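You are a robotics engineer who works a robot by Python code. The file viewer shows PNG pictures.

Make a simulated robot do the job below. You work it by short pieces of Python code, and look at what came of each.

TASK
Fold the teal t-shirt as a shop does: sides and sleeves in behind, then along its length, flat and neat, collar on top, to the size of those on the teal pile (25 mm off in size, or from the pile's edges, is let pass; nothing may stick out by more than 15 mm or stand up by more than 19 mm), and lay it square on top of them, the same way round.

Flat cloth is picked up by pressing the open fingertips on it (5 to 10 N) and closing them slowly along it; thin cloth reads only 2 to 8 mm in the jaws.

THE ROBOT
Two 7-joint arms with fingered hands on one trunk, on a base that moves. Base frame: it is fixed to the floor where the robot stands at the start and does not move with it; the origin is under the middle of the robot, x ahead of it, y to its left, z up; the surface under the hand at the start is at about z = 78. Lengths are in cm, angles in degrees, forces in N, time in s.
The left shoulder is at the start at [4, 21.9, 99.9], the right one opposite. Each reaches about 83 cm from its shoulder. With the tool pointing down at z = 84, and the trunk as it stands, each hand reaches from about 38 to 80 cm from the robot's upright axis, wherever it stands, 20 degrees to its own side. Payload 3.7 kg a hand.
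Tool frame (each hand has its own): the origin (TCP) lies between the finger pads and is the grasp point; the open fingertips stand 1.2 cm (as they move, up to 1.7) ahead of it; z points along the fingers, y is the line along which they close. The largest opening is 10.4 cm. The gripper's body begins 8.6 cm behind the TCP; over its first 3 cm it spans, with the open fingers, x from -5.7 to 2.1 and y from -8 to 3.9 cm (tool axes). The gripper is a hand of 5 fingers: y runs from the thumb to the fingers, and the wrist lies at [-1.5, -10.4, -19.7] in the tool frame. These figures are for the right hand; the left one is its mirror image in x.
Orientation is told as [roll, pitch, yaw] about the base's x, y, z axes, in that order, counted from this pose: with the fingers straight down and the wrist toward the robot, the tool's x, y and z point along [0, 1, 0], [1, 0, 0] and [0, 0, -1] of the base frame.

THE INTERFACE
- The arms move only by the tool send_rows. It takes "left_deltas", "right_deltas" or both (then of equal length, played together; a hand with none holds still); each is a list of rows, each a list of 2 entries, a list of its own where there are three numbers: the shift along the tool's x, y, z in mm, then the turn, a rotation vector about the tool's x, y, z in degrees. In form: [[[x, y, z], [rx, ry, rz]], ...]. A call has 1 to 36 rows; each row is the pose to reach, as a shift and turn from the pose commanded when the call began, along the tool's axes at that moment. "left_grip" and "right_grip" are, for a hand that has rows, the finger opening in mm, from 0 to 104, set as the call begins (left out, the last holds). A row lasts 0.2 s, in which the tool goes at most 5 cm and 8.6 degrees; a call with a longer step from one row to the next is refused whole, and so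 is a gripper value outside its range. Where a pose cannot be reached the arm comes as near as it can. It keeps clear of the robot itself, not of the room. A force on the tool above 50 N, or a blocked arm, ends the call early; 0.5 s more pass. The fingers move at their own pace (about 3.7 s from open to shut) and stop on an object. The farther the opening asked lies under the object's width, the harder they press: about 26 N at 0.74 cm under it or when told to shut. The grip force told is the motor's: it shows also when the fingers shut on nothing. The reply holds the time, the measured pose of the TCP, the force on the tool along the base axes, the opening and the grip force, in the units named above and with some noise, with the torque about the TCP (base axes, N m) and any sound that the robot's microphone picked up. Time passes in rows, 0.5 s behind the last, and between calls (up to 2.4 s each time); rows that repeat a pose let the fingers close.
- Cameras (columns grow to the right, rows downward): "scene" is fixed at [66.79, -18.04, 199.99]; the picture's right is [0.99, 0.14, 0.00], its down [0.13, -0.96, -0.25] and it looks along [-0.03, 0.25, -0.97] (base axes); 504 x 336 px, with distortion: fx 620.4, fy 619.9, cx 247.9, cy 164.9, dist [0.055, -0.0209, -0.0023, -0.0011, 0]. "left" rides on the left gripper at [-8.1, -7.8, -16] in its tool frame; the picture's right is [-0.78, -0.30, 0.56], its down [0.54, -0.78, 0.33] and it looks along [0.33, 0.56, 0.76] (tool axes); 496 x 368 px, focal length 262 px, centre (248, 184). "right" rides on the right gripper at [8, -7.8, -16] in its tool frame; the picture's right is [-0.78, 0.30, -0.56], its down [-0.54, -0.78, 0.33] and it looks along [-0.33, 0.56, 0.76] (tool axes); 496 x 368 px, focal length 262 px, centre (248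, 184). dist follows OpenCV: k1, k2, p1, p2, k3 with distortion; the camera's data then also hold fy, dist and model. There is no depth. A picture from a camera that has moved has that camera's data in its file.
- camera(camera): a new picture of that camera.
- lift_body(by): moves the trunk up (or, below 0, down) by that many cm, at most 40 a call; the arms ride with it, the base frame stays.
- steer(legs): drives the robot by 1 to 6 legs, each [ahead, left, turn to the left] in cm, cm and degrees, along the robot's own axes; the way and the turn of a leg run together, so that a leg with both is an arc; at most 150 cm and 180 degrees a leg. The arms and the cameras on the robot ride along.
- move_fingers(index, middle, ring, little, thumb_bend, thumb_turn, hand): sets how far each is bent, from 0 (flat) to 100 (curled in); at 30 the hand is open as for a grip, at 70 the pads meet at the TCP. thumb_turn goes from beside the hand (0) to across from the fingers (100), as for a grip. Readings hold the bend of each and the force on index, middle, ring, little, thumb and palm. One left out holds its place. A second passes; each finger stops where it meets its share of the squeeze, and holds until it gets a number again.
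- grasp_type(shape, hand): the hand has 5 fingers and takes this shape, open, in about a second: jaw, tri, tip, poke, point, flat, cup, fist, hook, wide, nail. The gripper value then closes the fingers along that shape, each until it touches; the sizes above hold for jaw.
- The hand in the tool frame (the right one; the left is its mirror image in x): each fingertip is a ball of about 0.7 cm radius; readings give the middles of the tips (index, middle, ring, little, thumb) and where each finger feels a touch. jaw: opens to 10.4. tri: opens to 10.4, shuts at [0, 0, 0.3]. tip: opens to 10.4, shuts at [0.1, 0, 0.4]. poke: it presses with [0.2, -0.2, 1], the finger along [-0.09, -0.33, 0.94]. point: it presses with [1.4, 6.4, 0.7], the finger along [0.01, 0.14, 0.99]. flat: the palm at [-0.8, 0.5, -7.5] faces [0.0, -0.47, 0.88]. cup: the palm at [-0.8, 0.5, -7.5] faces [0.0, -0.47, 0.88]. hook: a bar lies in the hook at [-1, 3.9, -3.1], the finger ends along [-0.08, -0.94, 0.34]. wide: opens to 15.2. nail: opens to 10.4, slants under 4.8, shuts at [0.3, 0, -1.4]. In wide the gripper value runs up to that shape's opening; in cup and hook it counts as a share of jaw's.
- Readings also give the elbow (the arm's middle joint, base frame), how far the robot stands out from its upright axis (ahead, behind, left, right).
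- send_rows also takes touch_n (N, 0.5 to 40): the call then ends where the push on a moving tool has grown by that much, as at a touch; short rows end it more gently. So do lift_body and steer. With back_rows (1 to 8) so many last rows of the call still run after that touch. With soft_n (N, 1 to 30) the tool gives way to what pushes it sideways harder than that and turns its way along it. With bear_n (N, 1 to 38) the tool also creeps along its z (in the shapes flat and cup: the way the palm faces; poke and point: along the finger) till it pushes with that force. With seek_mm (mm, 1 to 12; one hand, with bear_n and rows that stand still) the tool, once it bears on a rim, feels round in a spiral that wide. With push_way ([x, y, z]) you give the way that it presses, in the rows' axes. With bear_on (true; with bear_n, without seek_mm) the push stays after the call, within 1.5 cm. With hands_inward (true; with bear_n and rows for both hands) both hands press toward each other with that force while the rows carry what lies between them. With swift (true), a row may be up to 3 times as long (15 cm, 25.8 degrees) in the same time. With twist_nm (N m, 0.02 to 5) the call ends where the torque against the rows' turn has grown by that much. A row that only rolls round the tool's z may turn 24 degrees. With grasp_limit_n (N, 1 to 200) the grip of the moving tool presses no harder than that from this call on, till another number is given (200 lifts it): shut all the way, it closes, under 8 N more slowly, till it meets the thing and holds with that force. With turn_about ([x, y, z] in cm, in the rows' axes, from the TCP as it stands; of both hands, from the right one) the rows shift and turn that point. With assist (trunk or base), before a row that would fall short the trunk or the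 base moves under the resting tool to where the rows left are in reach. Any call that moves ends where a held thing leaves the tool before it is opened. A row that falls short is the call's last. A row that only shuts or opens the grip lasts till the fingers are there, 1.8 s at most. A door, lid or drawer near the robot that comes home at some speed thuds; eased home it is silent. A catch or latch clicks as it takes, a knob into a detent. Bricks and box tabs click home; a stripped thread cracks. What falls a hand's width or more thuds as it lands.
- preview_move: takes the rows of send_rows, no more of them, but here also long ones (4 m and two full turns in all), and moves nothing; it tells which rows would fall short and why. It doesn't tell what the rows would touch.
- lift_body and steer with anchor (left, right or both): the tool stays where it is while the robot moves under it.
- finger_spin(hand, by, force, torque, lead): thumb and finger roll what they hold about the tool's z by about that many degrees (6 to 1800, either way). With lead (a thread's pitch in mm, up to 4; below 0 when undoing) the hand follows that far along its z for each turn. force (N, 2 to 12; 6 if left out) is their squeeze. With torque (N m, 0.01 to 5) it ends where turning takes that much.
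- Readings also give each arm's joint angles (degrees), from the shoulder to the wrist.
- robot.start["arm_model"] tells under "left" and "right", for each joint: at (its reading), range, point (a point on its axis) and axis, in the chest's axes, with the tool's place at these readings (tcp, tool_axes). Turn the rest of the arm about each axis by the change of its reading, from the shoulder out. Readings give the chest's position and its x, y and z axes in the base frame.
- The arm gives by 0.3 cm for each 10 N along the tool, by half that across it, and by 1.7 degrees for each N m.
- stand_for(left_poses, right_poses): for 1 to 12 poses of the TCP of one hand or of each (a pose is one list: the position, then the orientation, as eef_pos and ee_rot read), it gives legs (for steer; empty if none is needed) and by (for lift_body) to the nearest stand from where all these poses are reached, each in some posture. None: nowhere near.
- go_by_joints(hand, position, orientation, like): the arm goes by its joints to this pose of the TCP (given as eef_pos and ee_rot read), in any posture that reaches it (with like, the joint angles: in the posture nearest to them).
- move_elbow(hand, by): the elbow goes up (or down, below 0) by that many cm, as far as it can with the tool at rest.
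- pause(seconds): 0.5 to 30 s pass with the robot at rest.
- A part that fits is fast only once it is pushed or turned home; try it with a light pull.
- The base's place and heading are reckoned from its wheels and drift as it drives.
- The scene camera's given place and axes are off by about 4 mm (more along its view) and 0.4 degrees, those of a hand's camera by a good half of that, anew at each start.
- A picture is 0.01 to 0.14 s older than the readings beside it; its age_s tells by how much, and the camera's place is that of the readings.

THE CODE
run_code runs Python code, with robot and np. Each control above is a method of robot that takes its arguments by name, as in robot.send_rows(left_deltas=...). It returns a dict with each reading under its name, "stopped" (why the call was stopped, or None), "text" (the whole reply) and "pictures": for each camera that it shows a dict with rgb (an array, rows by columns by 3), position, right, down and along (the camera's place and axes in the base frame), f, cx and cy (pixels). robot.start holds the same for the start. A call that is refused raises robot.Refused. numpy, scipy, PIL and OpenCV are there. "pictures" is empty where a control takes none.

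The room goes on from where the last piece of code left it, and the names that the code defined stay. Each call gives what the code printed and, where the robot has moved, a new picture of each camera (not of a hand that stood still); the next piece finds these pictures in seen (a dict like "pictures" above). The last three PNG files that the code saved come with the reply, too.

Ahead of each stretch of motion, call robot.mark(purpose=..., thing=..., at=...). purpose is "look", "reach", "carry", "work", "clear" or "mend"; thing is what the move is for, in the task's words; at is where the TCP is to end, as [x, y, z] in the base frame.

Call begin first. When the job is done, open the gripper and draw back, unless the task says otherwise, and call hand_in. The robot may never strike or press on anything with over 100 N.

Request:
begin()

```text
The code runs in /workdir/runs/start0.
time: 0.0
left_eef_pos: [56.99, 19.68, 103.27]
left_ee_rot: [-0.1, 0.5, 0.4]
left_wrist_force: [0.0, 0.0, 0.0]
left_ft_torque: [0.0, 0.0, 0.0]
left_finger_gap: 10.36
left_grasp_force: 0.1
left_shape: jaw
left_bend: [30.0, 30.0, 30.0, 30.0, 30.0, 97.0]
left_finger forces: [0.1, 0.0, 0.0, 0.0, 0.0, 0.0]
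left_fingertips: [[-0.54, 5.82, 0.3], [1.16, 5.91, 0.39], [2.84, 5.99, -0.01], [4.28, 5.77, -1.93], [-0.02, -5.92, 0.18]]
left_joint angles: [103.0, 35.7, -64.8, 82.7, 69.5, -97.9, 41.7]
left_elbow: [29.91, 39.0, 106.81]
right_eef_pos: [45.59, -19.05, 103.78]
right_ee_rot: [0.1, 0.1, -0.5]
right_wrist_force: [0.0, 0.0, 0.0]
right_ft_torque: [0.0, 0.0, 0.0]
right_finger_gap: 10.36
right_grasp_force: 0.0
right_shape: jaw
right_bend: [30.0, 30.0, 30.0, 30.0, 30.0, 97.0]
right_finger forces: [0.1, 0.0, 0.0, 0.0, 0.0, 0.0]
right_fingertips: [[0.66, 5.85, 0.28], [-1.1, 5.9, 0.32], [-2.81, 5.95, -0.02], [-4.42, 5.65, -1.94], [0.03, -5.86, 0.22]]
right_joint angles: [116.5, 48.3, -75.9, 108.3, -94.8, 98.2, -120.7]
right_elbow: [23.99, -44.3, 110.41]
trunk travel left (down, up): [-23.6, 23.5]
robot x, y, heading: [-0.24, 0.17, -0.3]
stands out: [64.0, 42.0, 47.0, 51.0]
chest position: [0.18, -0.02, 99.86]
chest axes: [[1.0, 0.0, -0.0017], [0.0, 1.0, 0.0001], [0.0017, -0.0001, 1.0]]
at 0 s; pictures: scene, right, left
```

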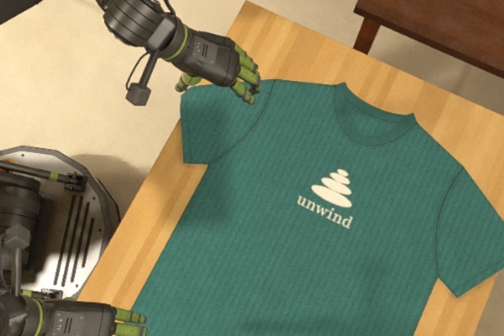

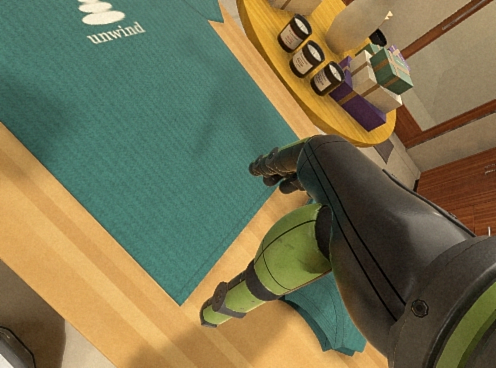

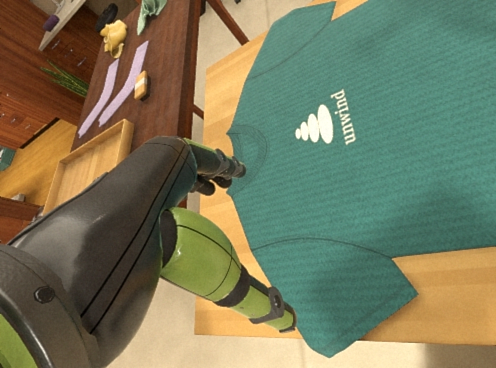

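```python
import numpy as np, cv2
from PIL import Image
print(robot.start.keys())
for k,p in robot.start['pictures'].items():
    print(k,{a:(b if a!='rgb' else b.shape) for a,b in p.items()})
    Image.fromarray(p['rgb']).resize((p['rgb'].shape[1]*3,p['rgb'].shape[0]*3),Image.LANCZOS).save(f's0_{k}.png')
print(robot.start['arm_model'])
print([m for m in dir(robot) if not m.startswith('_')])
```

```text
dict_keys(['stopped', 'text', 'time', 'left_eef_pos', 'left_ee_rot', 'left_wrist_force', 'left_ft_torque', 'left_finger_gap', 'left_grasp_force', 'left_shape', 'left_bend', 'left_finger forces', 'left_fingertips', 'left_joint angles', 'left_elbow', 'right_eef_pos', 'right_ee_rot', 'right_wrist_force', 'right_ft_torque', 'right_finger_gap', 'right_grasp_force', 'right_shape', 'right_bend', 'right_finger forces', 'right_fingertips', 'right_joint angles', 'right_elbow', 'trunk travel left (down, up)', 'robot x, y, heading', 'stands out', 'chest position', 'chest axes', 'pictures', 'arm_model'])
scene {'position': array([ 66.79, -18.04, 199.99]), 'right': array([0.9907, 0.1358, 0.    ]), 'down': array([ 0.1314, -0.9584, -0.2533]), 'along': array([-0.0344,  0.251 , -0.9674]), 'f': 620.4, 'cx': 247.9, 'cy': 164.9, 'fy': 619.9, 'dist': array([ 0.055 , -0.0209, -0.0023, -0.0011,  0.    ]), 'model': 'radial', 'age_s': 0.069, 'rgb': (336, 504, 3)}
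right {'position': array([ 37.84, -10.86, 119.72]), 'right': array([ 0.2901, -0.7794,  0.5554]), 'down': array([-0.7812, -0.528 , -0.333 ]), 'along': array([ 0.5528, -0.3372, -0.762 ]), 'f': 261.7, 'cx': 248.0, 'cy': 184.0, 'age_s': 0.052, 'rgb': (368, 496, 3)}
left {'position': array([ 49.39,  11.6 , 119.32]), 'right': array([-0.2954, -0.7792, -0.5528]), 'down': array([-0.783 ,  0.529 , -0.3273]), 'along': array([ 0.5474,  0.3361, -0.7664]), 'f': 261.7, 'cx': 248.0, 'cy': 184.0, 'age_s': 0.037, 'rgb': (368, 496, 3)}
{'left': {'at': [103.03, 35.73, -64.77, 82.66, 69.53, -97.94, 41.66], 'range': [[-66.0, 170.0], [-23.0, 147.0], [-147.0, 147.0], [2.0, 144.0], [-164.0, 164.0], [-115.0, 115.0], [-172.0, 172.0]], 'point': [[3.83, 15.08, 0.06], [3.83, 21.93, 0.06], [11.35, 27.49, 1.82], [29.74, 38.99, 6.98], [36.03, 34.21, 12.4], [46.29, 21.19, 23.43], [49.58, 21.2, 19.02]], 'axis': [[0.0, -1.0, 0.0001], [-0.2271, 0.0001, 0.9739], [-0.7906, -0.584, -0.1842], [0.4478, -0.3461, -0.8244], [-0.5153, 0.6537, -0.5543], [-0.528, -0.7515, -0.3955], [-0.5974, -0.0023, 0.8019]], 'slides': [False, False, False, False, False, False, False], 'tcp': [56.63, 19.72, 3.66], 'tool_axes': [[-0.0067, 1.0, -0.0021], [1.0, 0.0067, -0.0055], [-0.0055, -0.0022, -1.0]]}, 'right': {'at': [116.5, 48.28, -75.91, 108.34, -94.82, 98.23, -120.72], 'range': [[-66.0, 170.0], [-23.0, 147.0], [-147.0, 147.0], [2.0, 144.0], [-164.0, 164.0], [-115.0, 115.0], [-172.0, 172.0]], 'point': [[3.83, -15.05, 0.07], [3.83, -21.9, 0.07], [9.49, -29.0, 2.91], [23.78, -44.28, 10.61], [28.28, -37.35, 15.45], [34.73, -20.47, 23.83], [38.04, -20.49, 19.44]], 'axis': [[0.0, -1.0, 0.0001], [0.4478, -0.0001, -0.8942], [0.5951, -0.7463, 0.2981], [-0.5968, -0.1619, 0.7859], [0.3237, 0.8476, 0.4205], [-0.6815, 0.5171, -0.5178], [0.6033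, -0.0036, -0.7975]], 'slides': [False, False, False, False, False, False, False], 'tcp': [45.22, -19.03, 4.12], 'tool_axes': [[0.008, 1.0, 0.0016], [1.0, -0.008, 0.0018], [0.0018, 0.0016, -1.0]]}}
['Refused', 'start']
at 0 s; pictures: s0_scene.png, s0_right.png, s0_left.png
```

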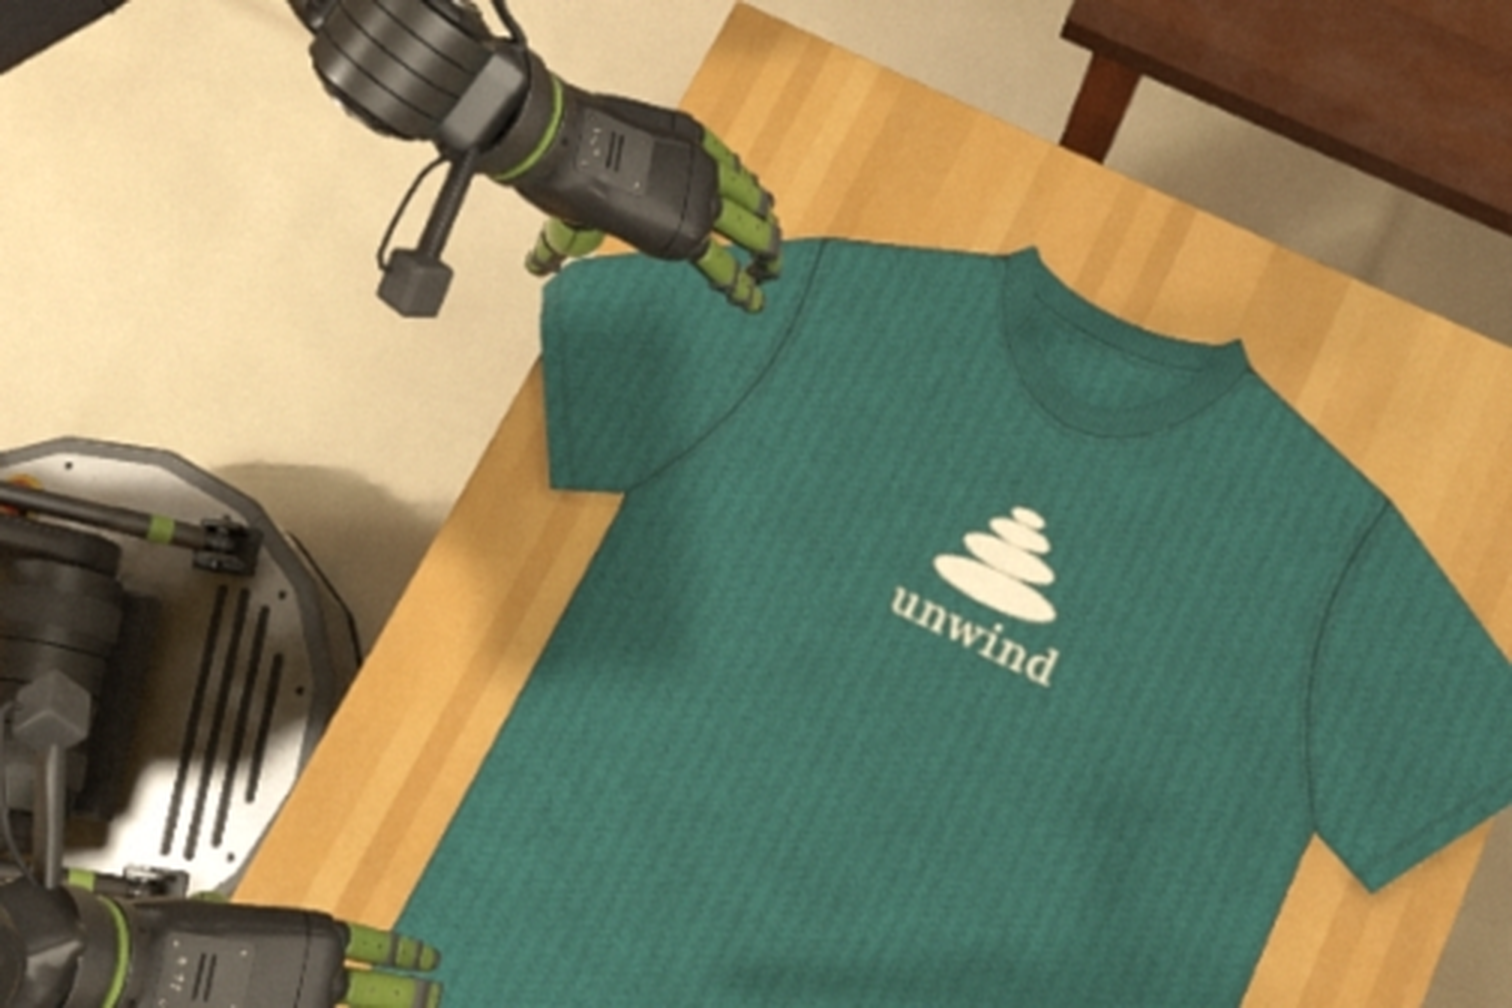

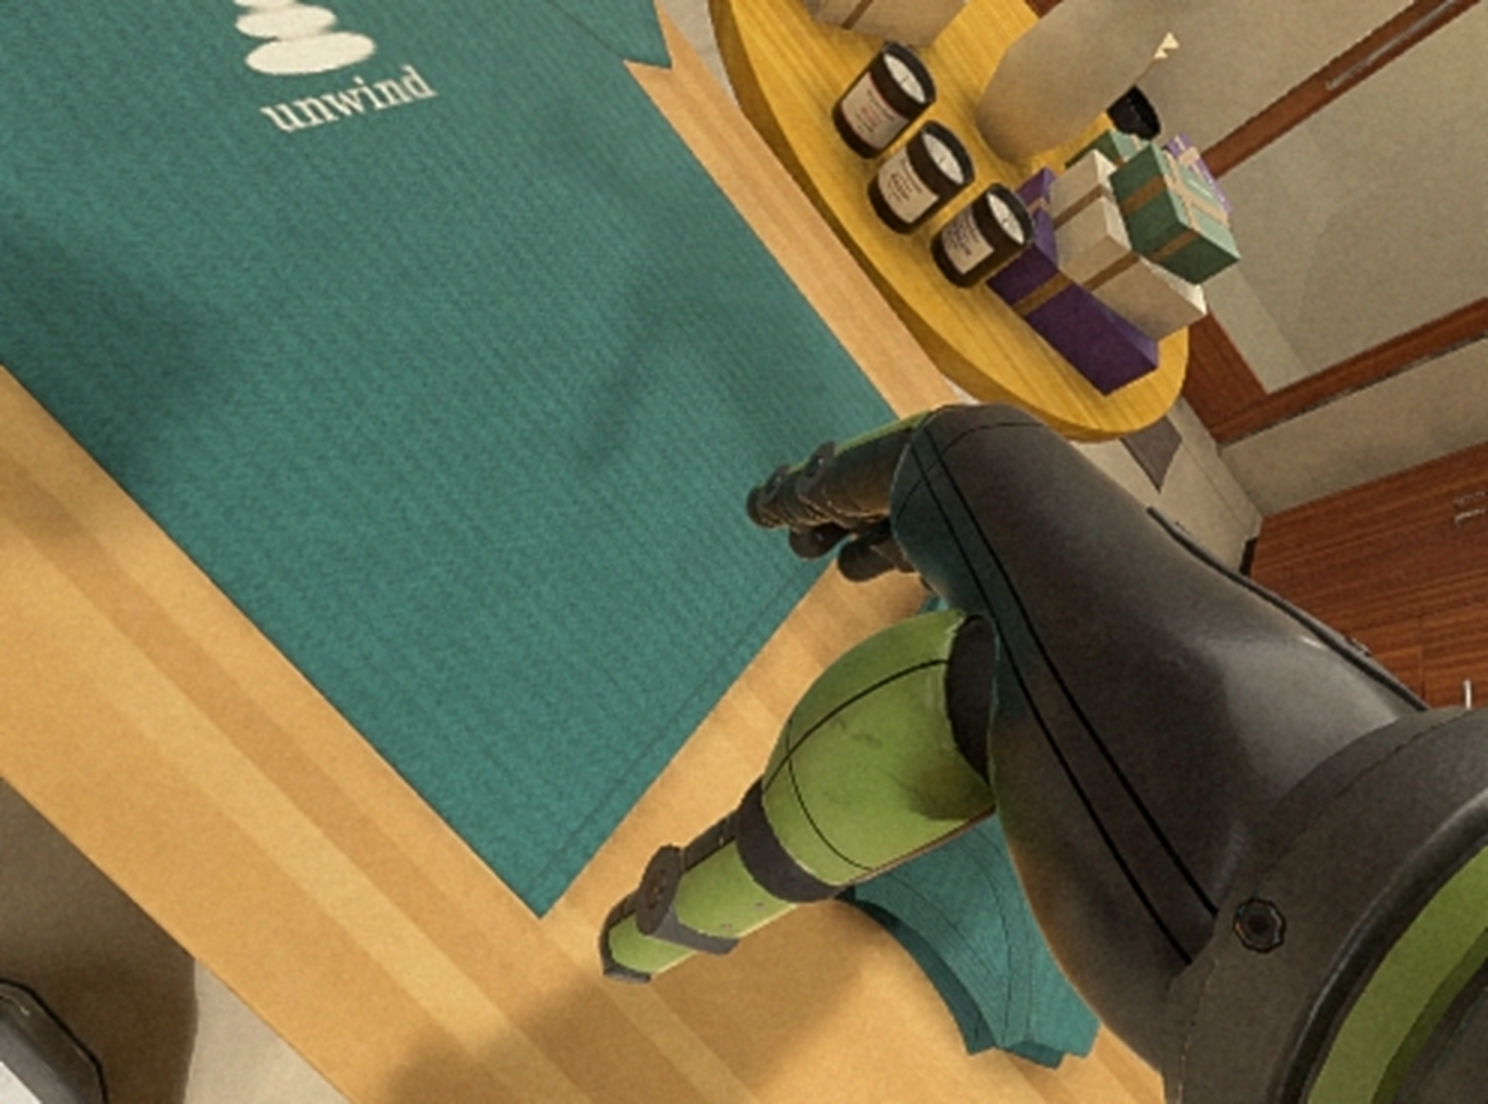

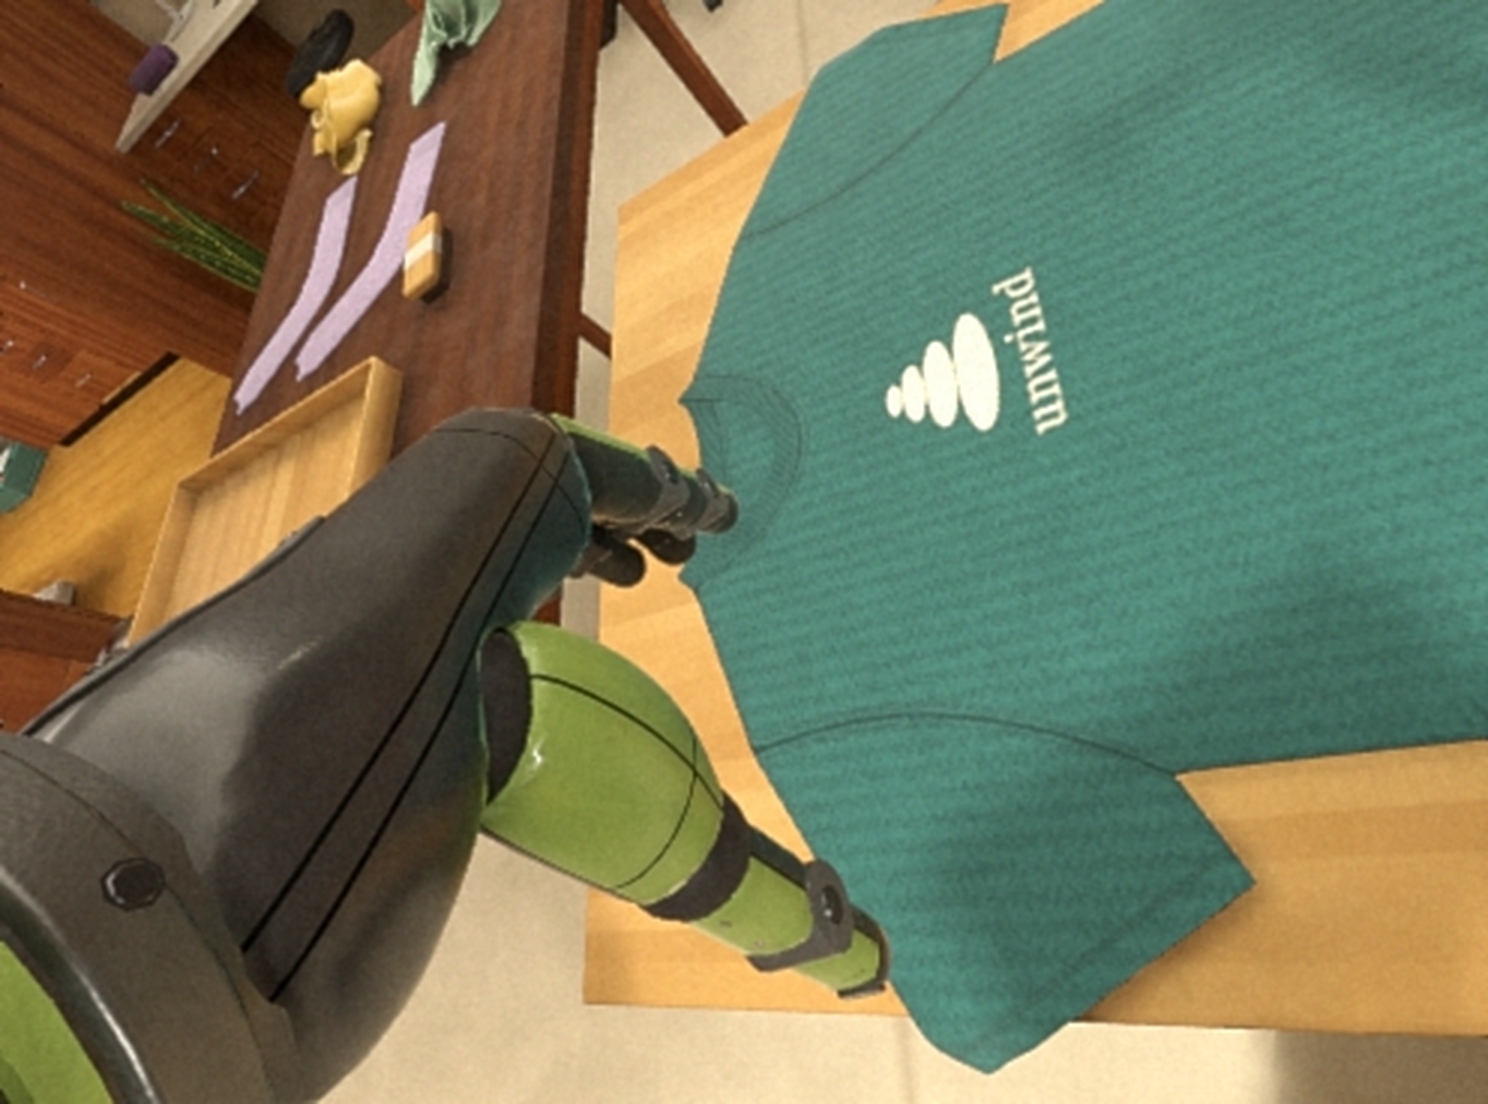

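```python
def proj(p,P):
    P=np.asarray(P,float)
    d=P-p['position']
    x=d@p['right']; y=d@p['down']; z=d@p['along']
    z=np.where(z<1e-3,np.nan,z)
    x=x/z;y=y/z
    if 'dist' in p:
        k1,k2,p1,p2,k3=p['dist']; r2=x*x+y*y
        f=1+k1*r2+k2*r2*r2+k3*r2**3
        xd=x*f+2*p1*x*y+p2*(r2+2*x*x); yd=y*f+p1*(r2+2*y*y)+2*p2*x*y
        xd=np.where(r2>1,np.nan,xd)
        x,y=xd,yd
    return np.stack([p['f']*x+p['cx'],p.get('fy',p['f'])*y+p['cy']],-1)
def ray(p,u,v):
    x=(u-p['cx'])/p['f']; y=(v-p['cy'])/p.get('fy',p['f'])
    if 'dist' in p:
        x,y=cv2.undistortPoints(np.array([[[x,y]]],float),np.eye(3),np.array(p['dist']))[0,0]
    d=p['right']*x+p['down']*y+p['along']
    return d/np.linalg.norm(d)
def bp(p,u,v,z=78):
    d=ray(p,u,v); t=(z-p['position'][2])/d[2]
    return p['position']+t*d
def tri(obs):
    A=np.zeros((3,3));b=np.zeros(3)
    for p,u,v in obs:
        d=ray(p,u,v); M=np.eye(3)-np.outer(d,d); A+=M;b+=M@p['position']
    X=np.linalg.solve(A,b)
    return X,[np.round(proj(p,X)-[u,v],1) for p,u,v in obs]
def ortho(p,z=78,xr=(10,130),yr=(-90,50),s=8,grid=10):
    # picture: right = +x, up = +y
    xs=np.arange(xr[0],xr[1],1/s); ys=np.arange(yr[1],yr[0],-1/s)
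    X,Y=np.meshgrid(xs,ys)
    uv=proj(p,np.stack([X,Y,np.full_like(X,z)],-1)); uv=np.nan_to_num(uv,nan=-10).astype(np.float32)
    im=cv2.remap(p['rgb'],uv[...,0],uv[...,1],cv2.INTER_CUBIC)
    im=np.ascontiguousarray(im)
    if grid:
        for x in range(int(np.ceil(xr[0]/grid)*grid),int(xr[1]),grid):
            c=int((x-xr[0])*s); im[:,c]=(im[:,c]*0.6+100).astype(np.uint8); cv2.putText(im,str(x),(c+2,12),0,0.4,(255,255,0),1)
        for y in range(int(np.ceil(yr[0]/grid)*grid)+0,int(yr[1]),grid):
            r=min(int((yr[1]-y)*s),im.shape[0]-1); im[r]=(im[r]*0.6+100).astype(np.uint8); cv2.putText(im,str(y),(2,r-2),0,0.4,(255,255,0),1)
    return im
S0=robot.start['pictures']
for k in S0: Image.fromarray(ortho(S0[k])).save(f'o_{k}.png')
sc,L,R=S0['scene'],S0['left'],S0['right']
def q(u,v): return ((u+.5)/3-.5,(v+.5)/3-.5)
print('tablecorner',tri([(sc,*q(738,2)),(L,*q(584,1002))]))
print('sleeve near lower',tri([(sc,*q(551,488)),(L,*q(1256,882))]))
print('armpit near',tri([(sc,*q(625,493)),(L,*q(1177,775))]))
print('collar far',tri([(sc,*q(1241,339)),(L,*q(679,402))]))
print('collar near',tri([(sc,*q(1034,246)),(L,*q(679,577))]))
print('far sleeve lower',tri([(sc,*q(1373,893)),(L,*q(1007,4)),(R,*q(673,69))]))
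print('far armpit',tri([(sc,*q(1315,833)),(L,*q(996,62)),(R,*q(624,60))]))
print('shoulder near',tri([(sc,*q(826,238)),(L,*q(755,750))]))
```

```text
tablecorner (array([57.02809525, 49.38440582, 79.49683672]), [array([-0.2, -0.2]), array([ 0.2, -0.4])])
sleeve near lower (array([49.79016557, 12.88815319, 77.46518318]), [array([ 2.7, -1.6]), array([5.7, 2.8])])
armpit near (array([54.7831692 , 13.15114866, 78.10673739]), [array([ 2.2, -2. ]), array([5.1, 1.3])])
collar far (array([94.92613475, 29.97578123, 77.78329313]), [array([ 0.2, -2.6]), array([ 2., -1.])])
collar near (array([79.94281882, 34.44775157, 78.60630897]), [array([-0.1, -2. ]), array([ 1.7, -1. ])])
far sleeve lower (array([106.2381678 ,  -6.32369174,  78.04830745]), [array([ 2.9, -3. ]), array([ 4.9, -3.8]), array([-2.3, -0. ])])
far armpit (array([102.32860864,  -3.0731825 ,  77.95326383]), [array([ 2.4, -2.9]), array([ 3.9, -3.8]), array([-2.3,  0.6])])
shoulder near (array([65.50591479, 32.5320486 , 79.67944632]), [array([-0.2, -1.5]), array([ 1.4, -1. ])])
at 0 s; pictures: o_scene.png, o_right.png, o_left.png
```

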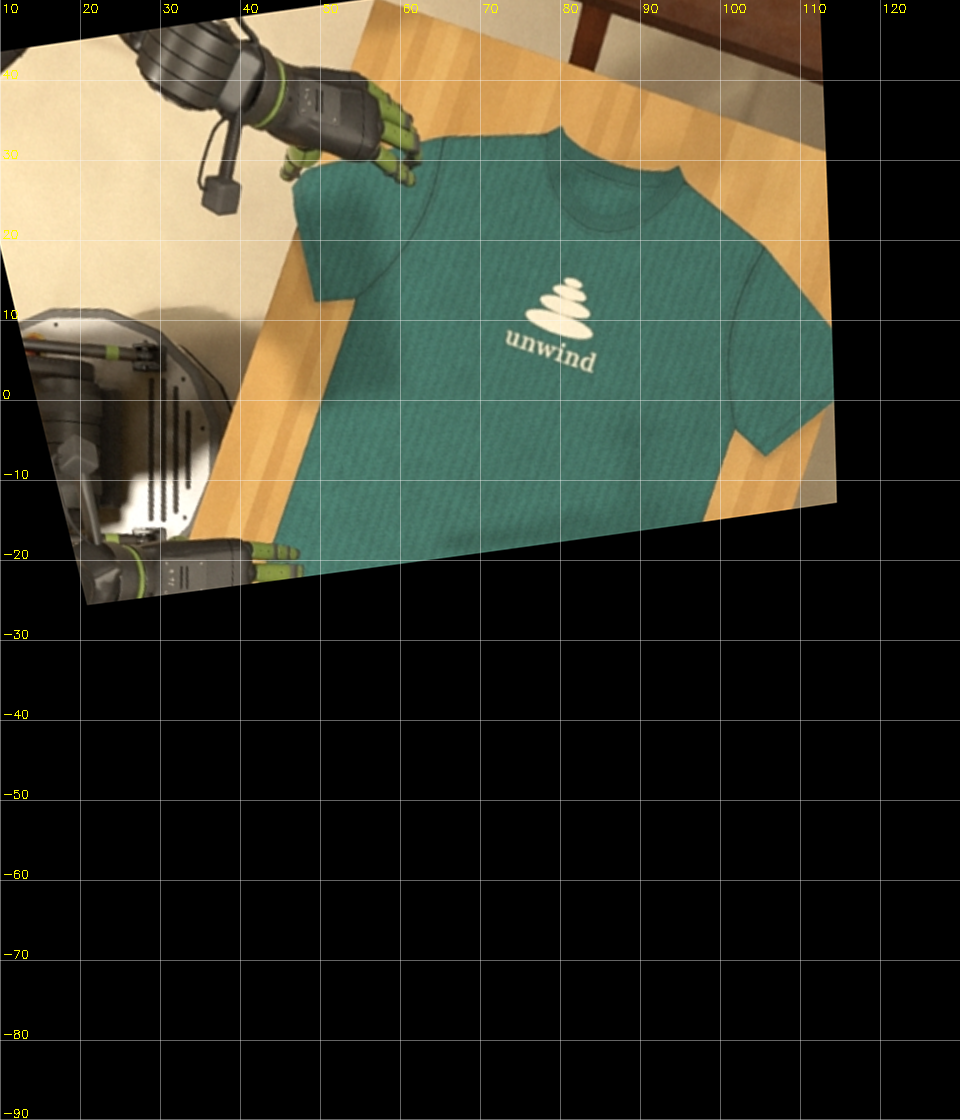

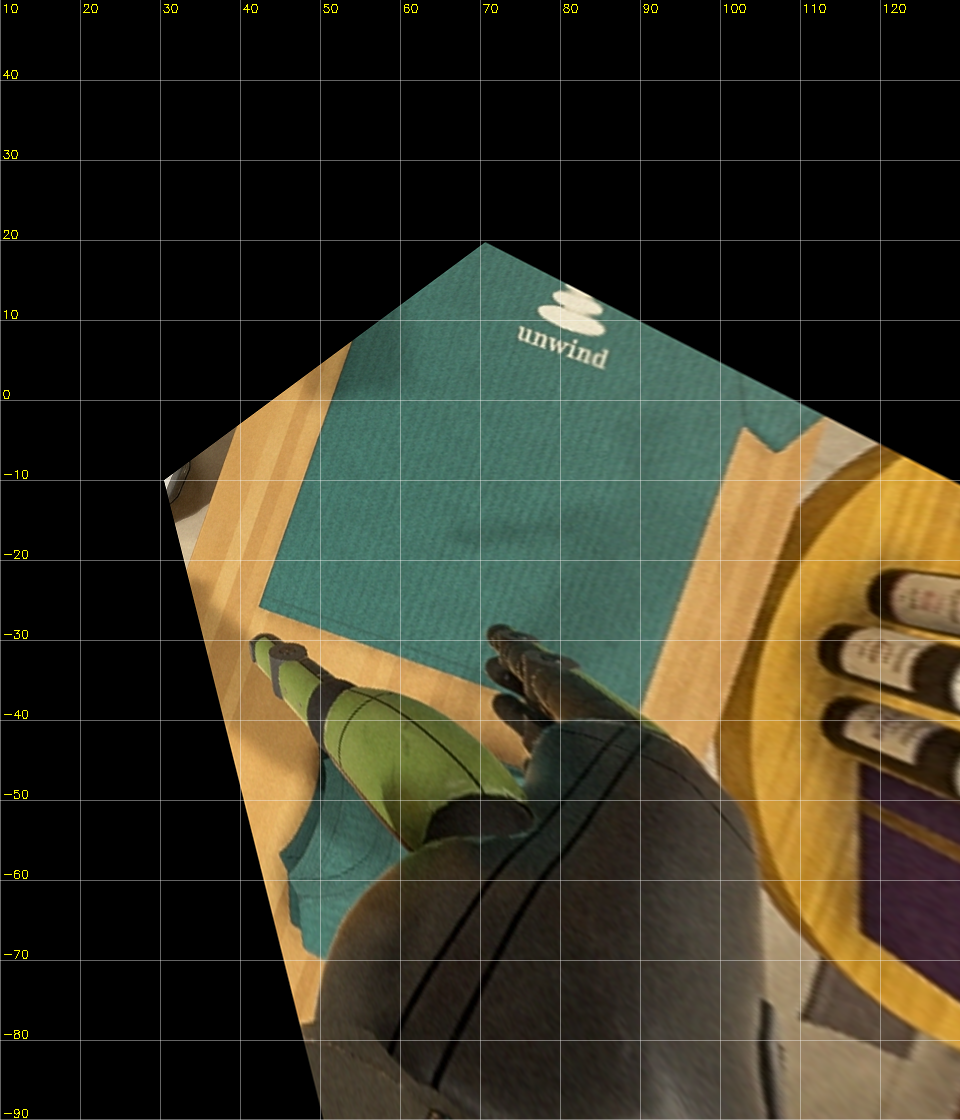

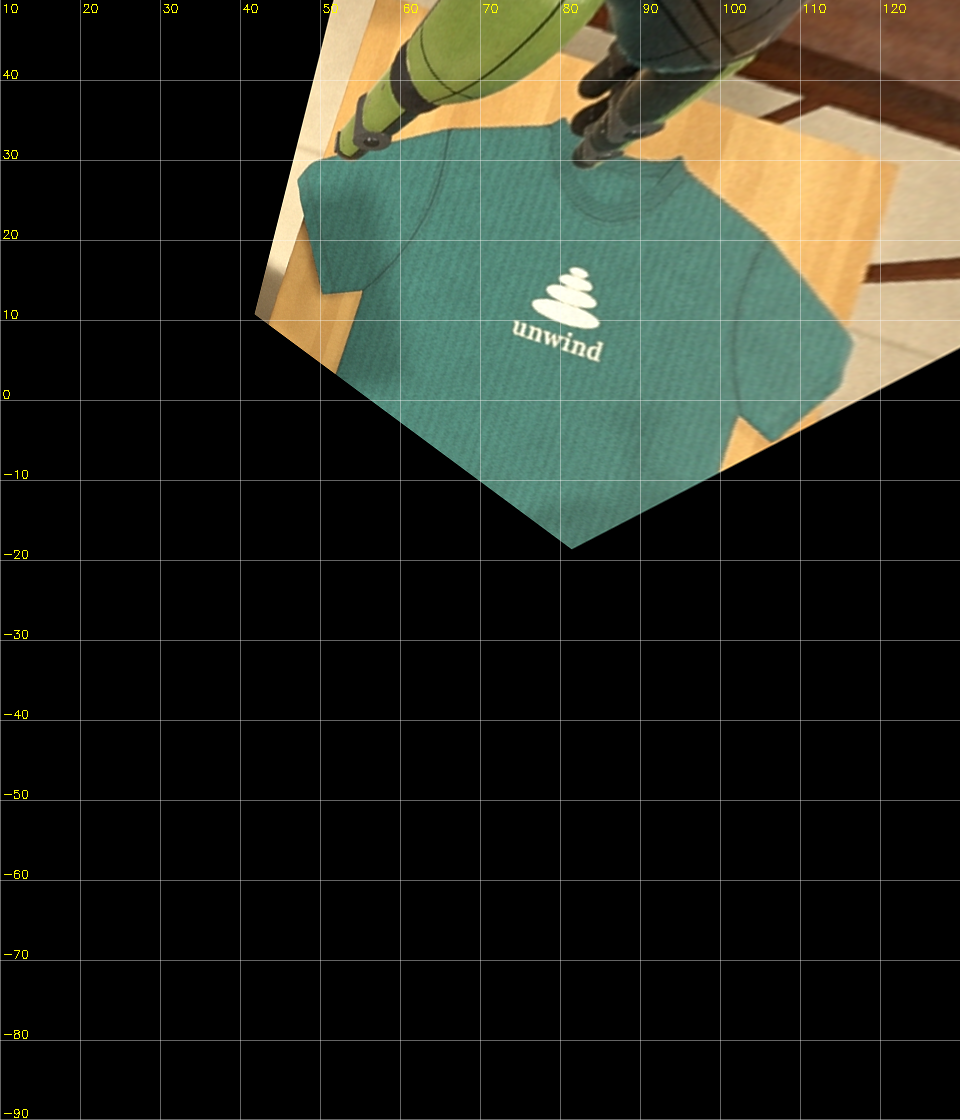

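```python
from scipy.spatial.transform import Rotation as Rot, Slerp
from scipy.optimize import least_squares
R0=np.array([[0,1,0],[1,0,0],[0,0,-1]],float).T
def RM(rpy): return Rot.from_euler('xyz',rpy,degrees=True).as_matrix()@R0
def RPY(M): return Rot.from_matrix(M@R0.T).as_euler('xyz',degrees=True)
st=robot.start
CMD={h:(np.array(st[h+'_eef_pos'],float),RM(st[h+'_ee_rot'])) for h in ('left','right')}
LAST=st
def sync(r,hands=('left','right')):
    for h in hands: CMD[h]=(np.array(r[h+'_eef_pos'],float),RM(r[h+'_ee_rot']))
def rows_for(h,poses):
    p0,M0=CMD[h]
    return [[(10*M0.T@(np.asarray(p)-p0)).round(2).tolist(),Rot.from_matrix(M0.T@M).as_rotvec(degrees=True).round(3).tolist()] for p,M in poses]
def ease(n):
    t=np.arange(1,n+1)/n
    return 0.5*t+0.5*(t*t*(3-2*t))
def line(a,b,n,e=True):
    s=Slerp([0,1],Rot.from_matrix([a[1],b[1]]))
    ts=ease(n) if e else np.arange(1,n+1)/n
    return [(a[0]+(np.asarray(b[0])-a[0])*t,s(min(t,1)).as_matrix()) for t in ts]
def show(r):
    print('t',r['time'],'stopped',r['stopped'])
    for h in ('left','right'):
        print(h,r[h+'_eef_pos'],r[h+'_ee_rot'],'F',r[h+'_wrist_force'],'gap',r[h+'_finger_gap'],'gf',r[h+'_grasp_force'],'ff',r[h+'_finger forces'],'q',r[h+'_joint angles'],'elb',r[h+'_elbow'])
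    print('base',r['robot x, y, heading'],'chest',r['chest position'],'out',r['stands out'])
def go(left=None,right=None,**kw):
    global LAST
    a={}
    if left is not None: a['left_deltas']=rows_for('left',left)
    if right is not None: a['right_deltas']=rows_for('right',right)
    r=robot.send_rows(**a,**kw); LAST=r
    for h,ps in (('left',left),('right',right)):
        if ps is not None:
            if r['stopped'] or 'bear_n' in kw: sync(r,[h])
            else: CMD[h]=(np.array(ps[-1][0],float),ps[-1][1])
    return r
def pv(left=None,right=None):
    a={}
    if left is not None: a['left_deltas']=rows_for('left',left)
    if right is not None: a['right_deltas']=rows_for('right',right)
    r=robot.preview_move(**a); print(r['text'] if isinstance(r,dict) else r); return r
# table frame from the scene picture
e1=bp(sc,*q(738,2)); e2=bp(sc,*q(240,880)); print(e1,e2,np.degrees(np.arctan2(e1[0]-e2[0],e1[1]-e2[1])))
a1=bp(sc,*q(625,493)); a2=bp(sc,*q(1315,833)); print(a1,a2,np.degrees(np.arctan2(a2[1]-a1[1],a2[0]-a1[0])),np.linalg.norm(a1-a2))
s2=bp(sc,*q(400,922)); print(np.degrees(np.arctan2(a1[0]-s2[0],a1[1]-s2[1])))
for z in (10,20,30): print('base rim',z,bp(sc,*q(360,660),z),bp(sc,*q(75,437),z),bp(sc,*q(285,545),z))
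look=(np.array([41,-42,108.]),RM([0,0,-55]))
pv(right=line(CMD['right'],look,10))
```

```text
[56.96020143 50.17285299 78.        ] [ 33.96050901 -15.97951426  78.        ] 19.171415221610157
[54.39259237 12.69633187 78.        ] [101.88947425  -3.68866927  78.        ] -19.032900231689517 50.24362697054889
18.238961263558046
base rim 10 [23.2226849   8.53964561 10.        ] [-10.84818152  27.94909982  10.        ] [13.22621728 19.43511771 10.        ]
base rim 20 [25.51582217  7.14064326 20.        ] [-6.76174637 25.52849348 20.        ] [16.04551213 17.46263927 20.        ]
base rim 30 [27.80895945  5.74164091 30.        ] [-2.67531121 23.10788714 30.        ] [18.86480697 15.49016084 30.        ]
every row is in reach
right fingertips at the last pose, as now bent (base frame): [[44.7, -46.4, 107.8], [43.4, -47.5, 107.7], [42.0, -48.4, 108.1], [40.6, -49.1, 110.0], [37.5, -37.2, 107.9]]
at 0 s; pictures: scene
```

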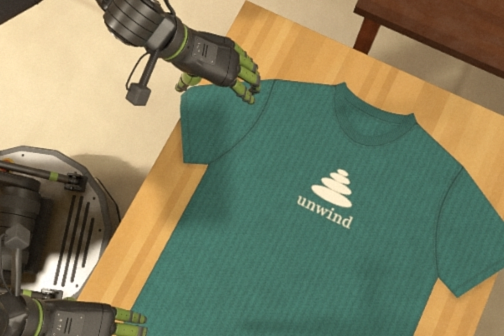

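```python
TH=np.radians(-19.0)
U=np.array([np.cos(TH),np.sin(TH),0]); V=np.array([-np.sin(TH),np.cos(TH),0]); Z=np.array([0,0,1.])
def W(u,v,z=78): return u*U+v*V+z*Z
def T(p): p=np.asarray(p); return np.array([p@U,p@V,p[2]])
def cam_at(h,pose):
    p0,M0=np.array(st[h+'_eef_pos']),RM(st[h+'_ee_rot']); c=S0[h]
    p,M=pose; D=M@M0.T
    return dict(position=p+D@(c['position']-p0),right=D@c['right'],down=D@c['down'],along=D@c['along'],f=c['f'],cx=c['cx'],cy=c['cy'])
ims=[]
for pos,yaw,pit in (([41,-42,108],-55,0),([40,-40,110],-65,0),([42,-42,108],-70,5),([40,-45,110],-55,10)):
    c=cam_at('right',(np.array(pos,float),RM([0,pit,yaw])))
    im=S0['right']['rgb'].copy()
    pts=proj(c,[W(59,-20,82),W(95,-20,82),W(95,-50,82),W(59,-50,82)])
    cv2.polylines(im,[pts.astype(np.int32)],True,(255,0,0),2)
    pts=proj(c,[W(47,-10.6,78),W(97,-10.6,78)]); cv2.polylines(im,[pts.astype(np.int32)],False,(0,0,255),2)
    ims.append(im)
Image.fromarray(np.vstack([np.hstack(ims[:2]),np.hstack(ims[2:])])).save('a.png')
```

```text
at 0 s; pictures: a.png
```

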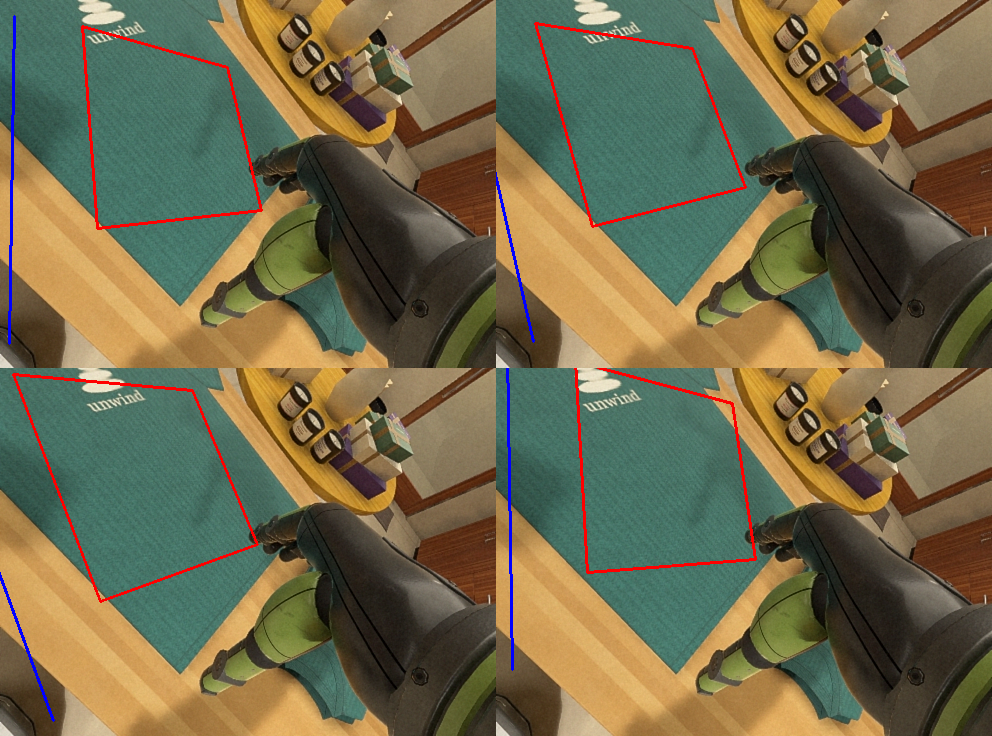

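```python
look=(np.array([41,-42,109.]),RM([0,0,-59]))
robot.mark(purpose='look',thing='teal pile',at=look[0].tolist())
r=go(right=line(CMD['right'],look,10)); show(r)
P1=robot.camera(camera='right')['pictures']['right']
def big(p,name,k=3): Image.fromarray(p['rgb']).resize((p['rgb'].shape[1]*k,p['rgb'].shape[0]*k),Image.LANCZOS).save(name)
def orthoT(p,z=78,ur=(25,115),vr=(-75,70),s=8,grid=10,lab=True):
    # picture: right = +u (away from the robot), up = +v (left)
    us=np.arange(ur[0],ur[1],1/s); vs=np.arange(vr[1],vr[0],-1/s)
    A,B=np.meshgrid(us,vs)
    uv=proj(p,A[...,None]*U+B[...,None]*V+z*Z); uv=np.nan_to_num(uv,nan=-10).astype(np.float32)
    im=np.ascontiguousarray(cv2.remap(p['rgb'],uv[...,0],uv[...,1],cv2.INTER_CUBIC))
    if grid:
        for x in range(int(np.ceil(ur[0]/grid)*grid),int(ur[1]),grid):
            c=int((x-ur[0])*s); im[:,c]=(im[:,c]*0.7+70).astype(np.uint8); cv2.putText(im,str(x),(c+2,12),0,0.4,(255,255,0),1)
        for y in range(int(np.ceil(vr[0]/grid)*grid),int(vr[1]),grid):
            r=min(int((vr[1]-y)*s),im.shape[0]-1); im[r]=(im[r]*0.7+70).astype(np.uint8); cv2.putText(im,str(y),(2,r-2),0,0.4,(255,255,0),1)
    return im
big(P1,'p1.png'); Image.fromarray(orthoT(P1,vr=(-100,10))).save('p1o.png')
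```

```text
t 3.3 stopped None
left [57.0, 19.61, 103.28] [-0.1, 0.6, 0.4] F [0.1, 0.2, -0.1] gap 10.36 gf 0.1 ff [0.1, 0.1, 0.0, 0.1, 0.0, 0.0] q [103.0, 35.6, -64.8, 82.5, 69.5, -97.9, 41.6] elb [30.0, 38.9, 106.81]
right [40.89, -41.95, 109.1] [0.1, 0.2, -58.9] F [-0.3, -0.2, -0.5] gap 10.36 gf 0.1 ff [0.0, 0.0, 0.1, 0.1, 0.0, 0.0] q [151.6, 60.1, -113.7, 97.0, -97.4, 115.4, -101.1] elb [12.99, -48.5, 114.78]
base [-0.24, 0.17, -0.3] chest [0.14, -0.07, 99.88] out [64.0, 42.0, 46.0, 56.0]
at 3 s; pictures: scene, right, p1.png, p1o.png
```

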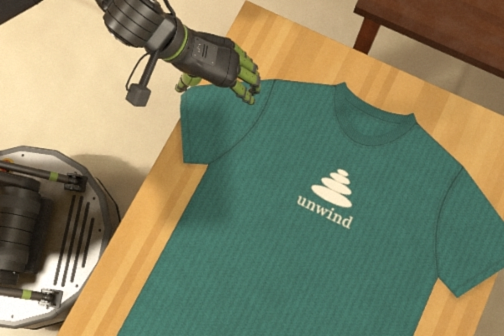

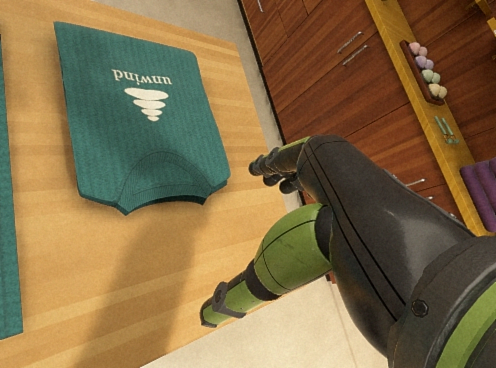

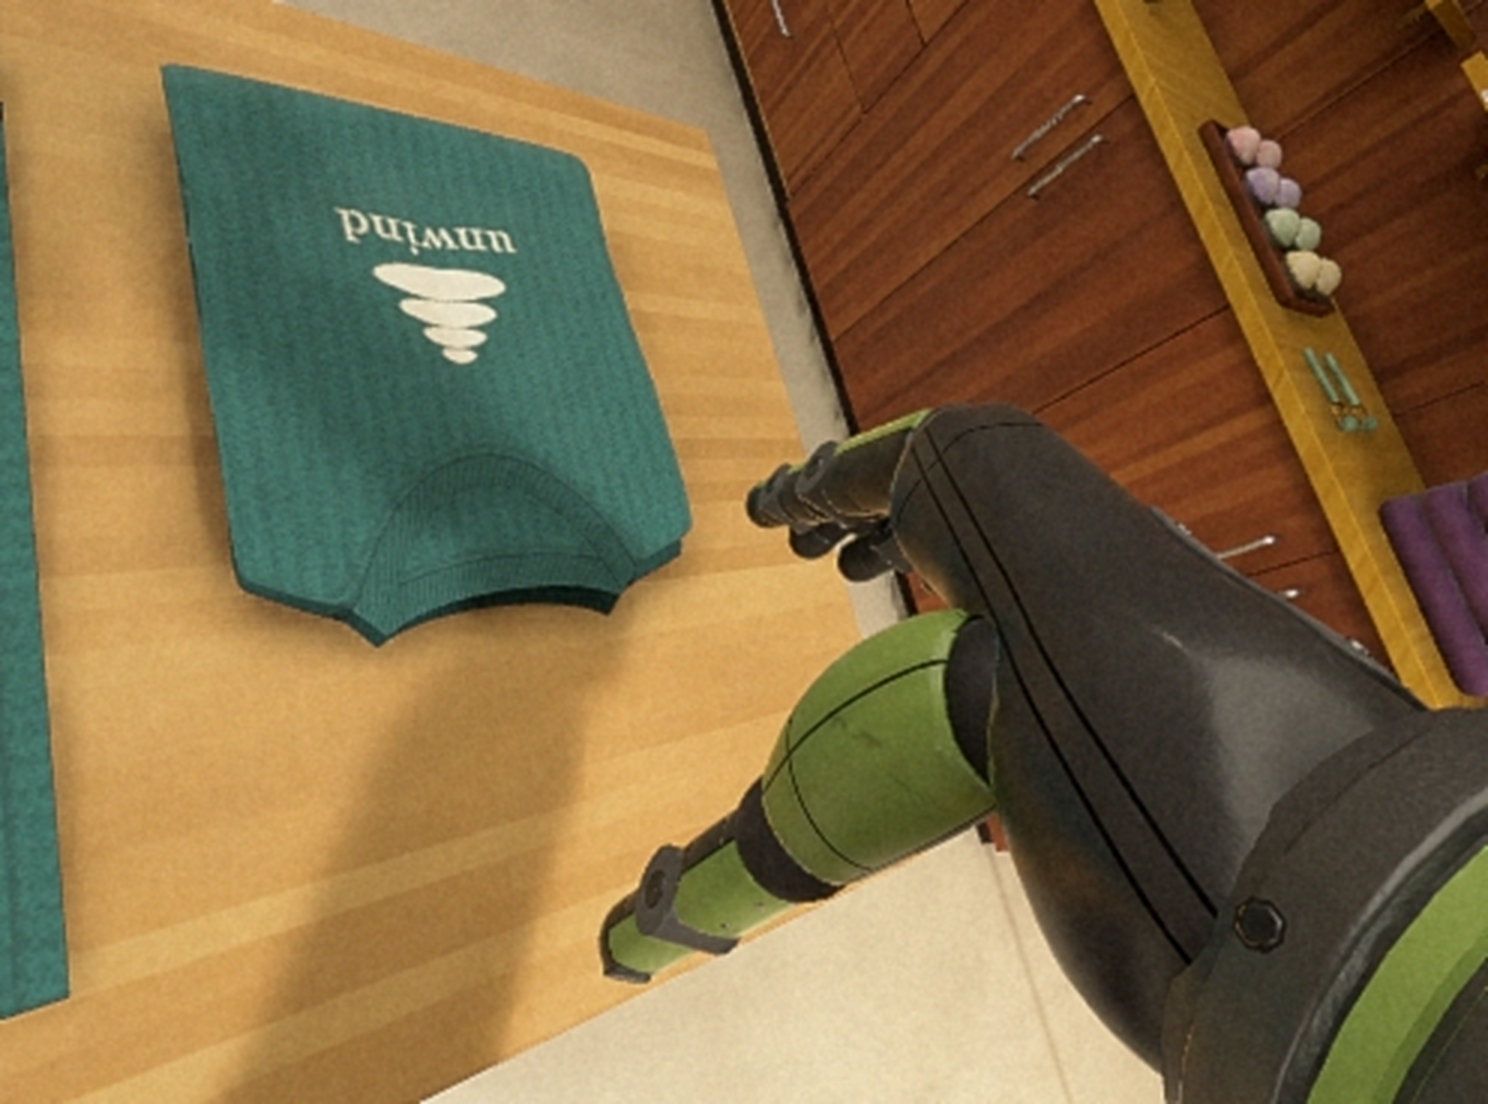

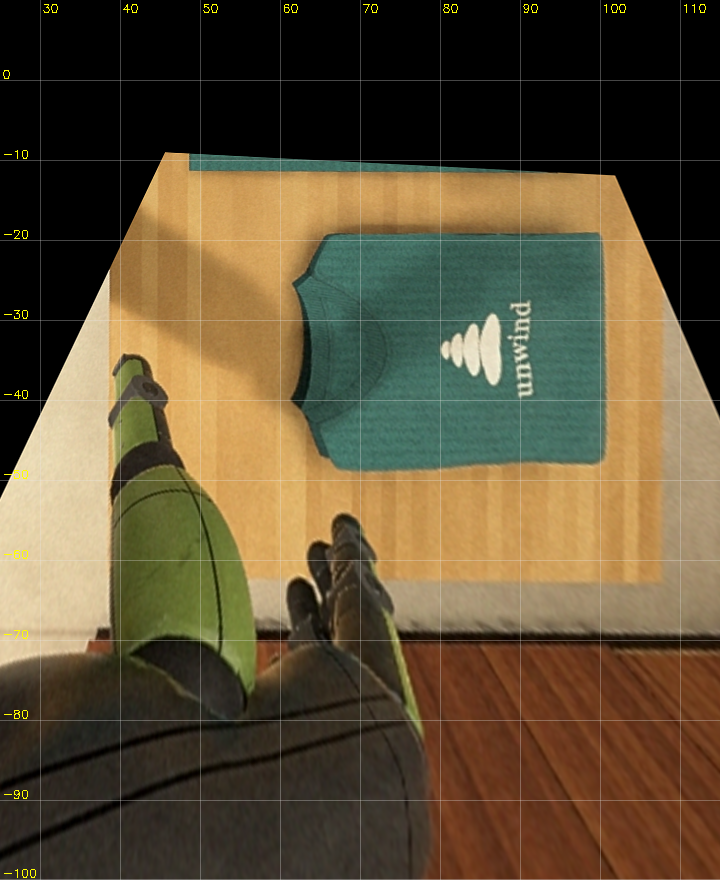

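```python
def crop(p,u0,v0,u1,v1,k=8):
    im=Image.fromarray(p['rgb'][v0:v1,u0:u1]).resize(((u1-u0)*k,(v1-v0)*k),Image.BICUBIC)
    return np.array(im)
def gam(im,g=0.6): return (255*(im/255.)**g).astype(np.uint8)
a=gam(crop(S0['right'],270,270,380,365)); b=gam(crop(P1,70,130,240,225))
Image.fromarray(a).save('a.png');Image.fromarray(b).save('b.png')
sc1=robot.camera(camera='scene')['pictures']['scene']
A=orthoT(sc1,ur=(28,118),vr=(-15,70),s=10); B=orthoT(S0['left'],ur=(28,118),vr=(-15,70),s=10)
Image.fromarray(np.hstack([A,B])).save('c.png')
```

```text
at 3 s; pictures: a.png, b.png, c.png
```

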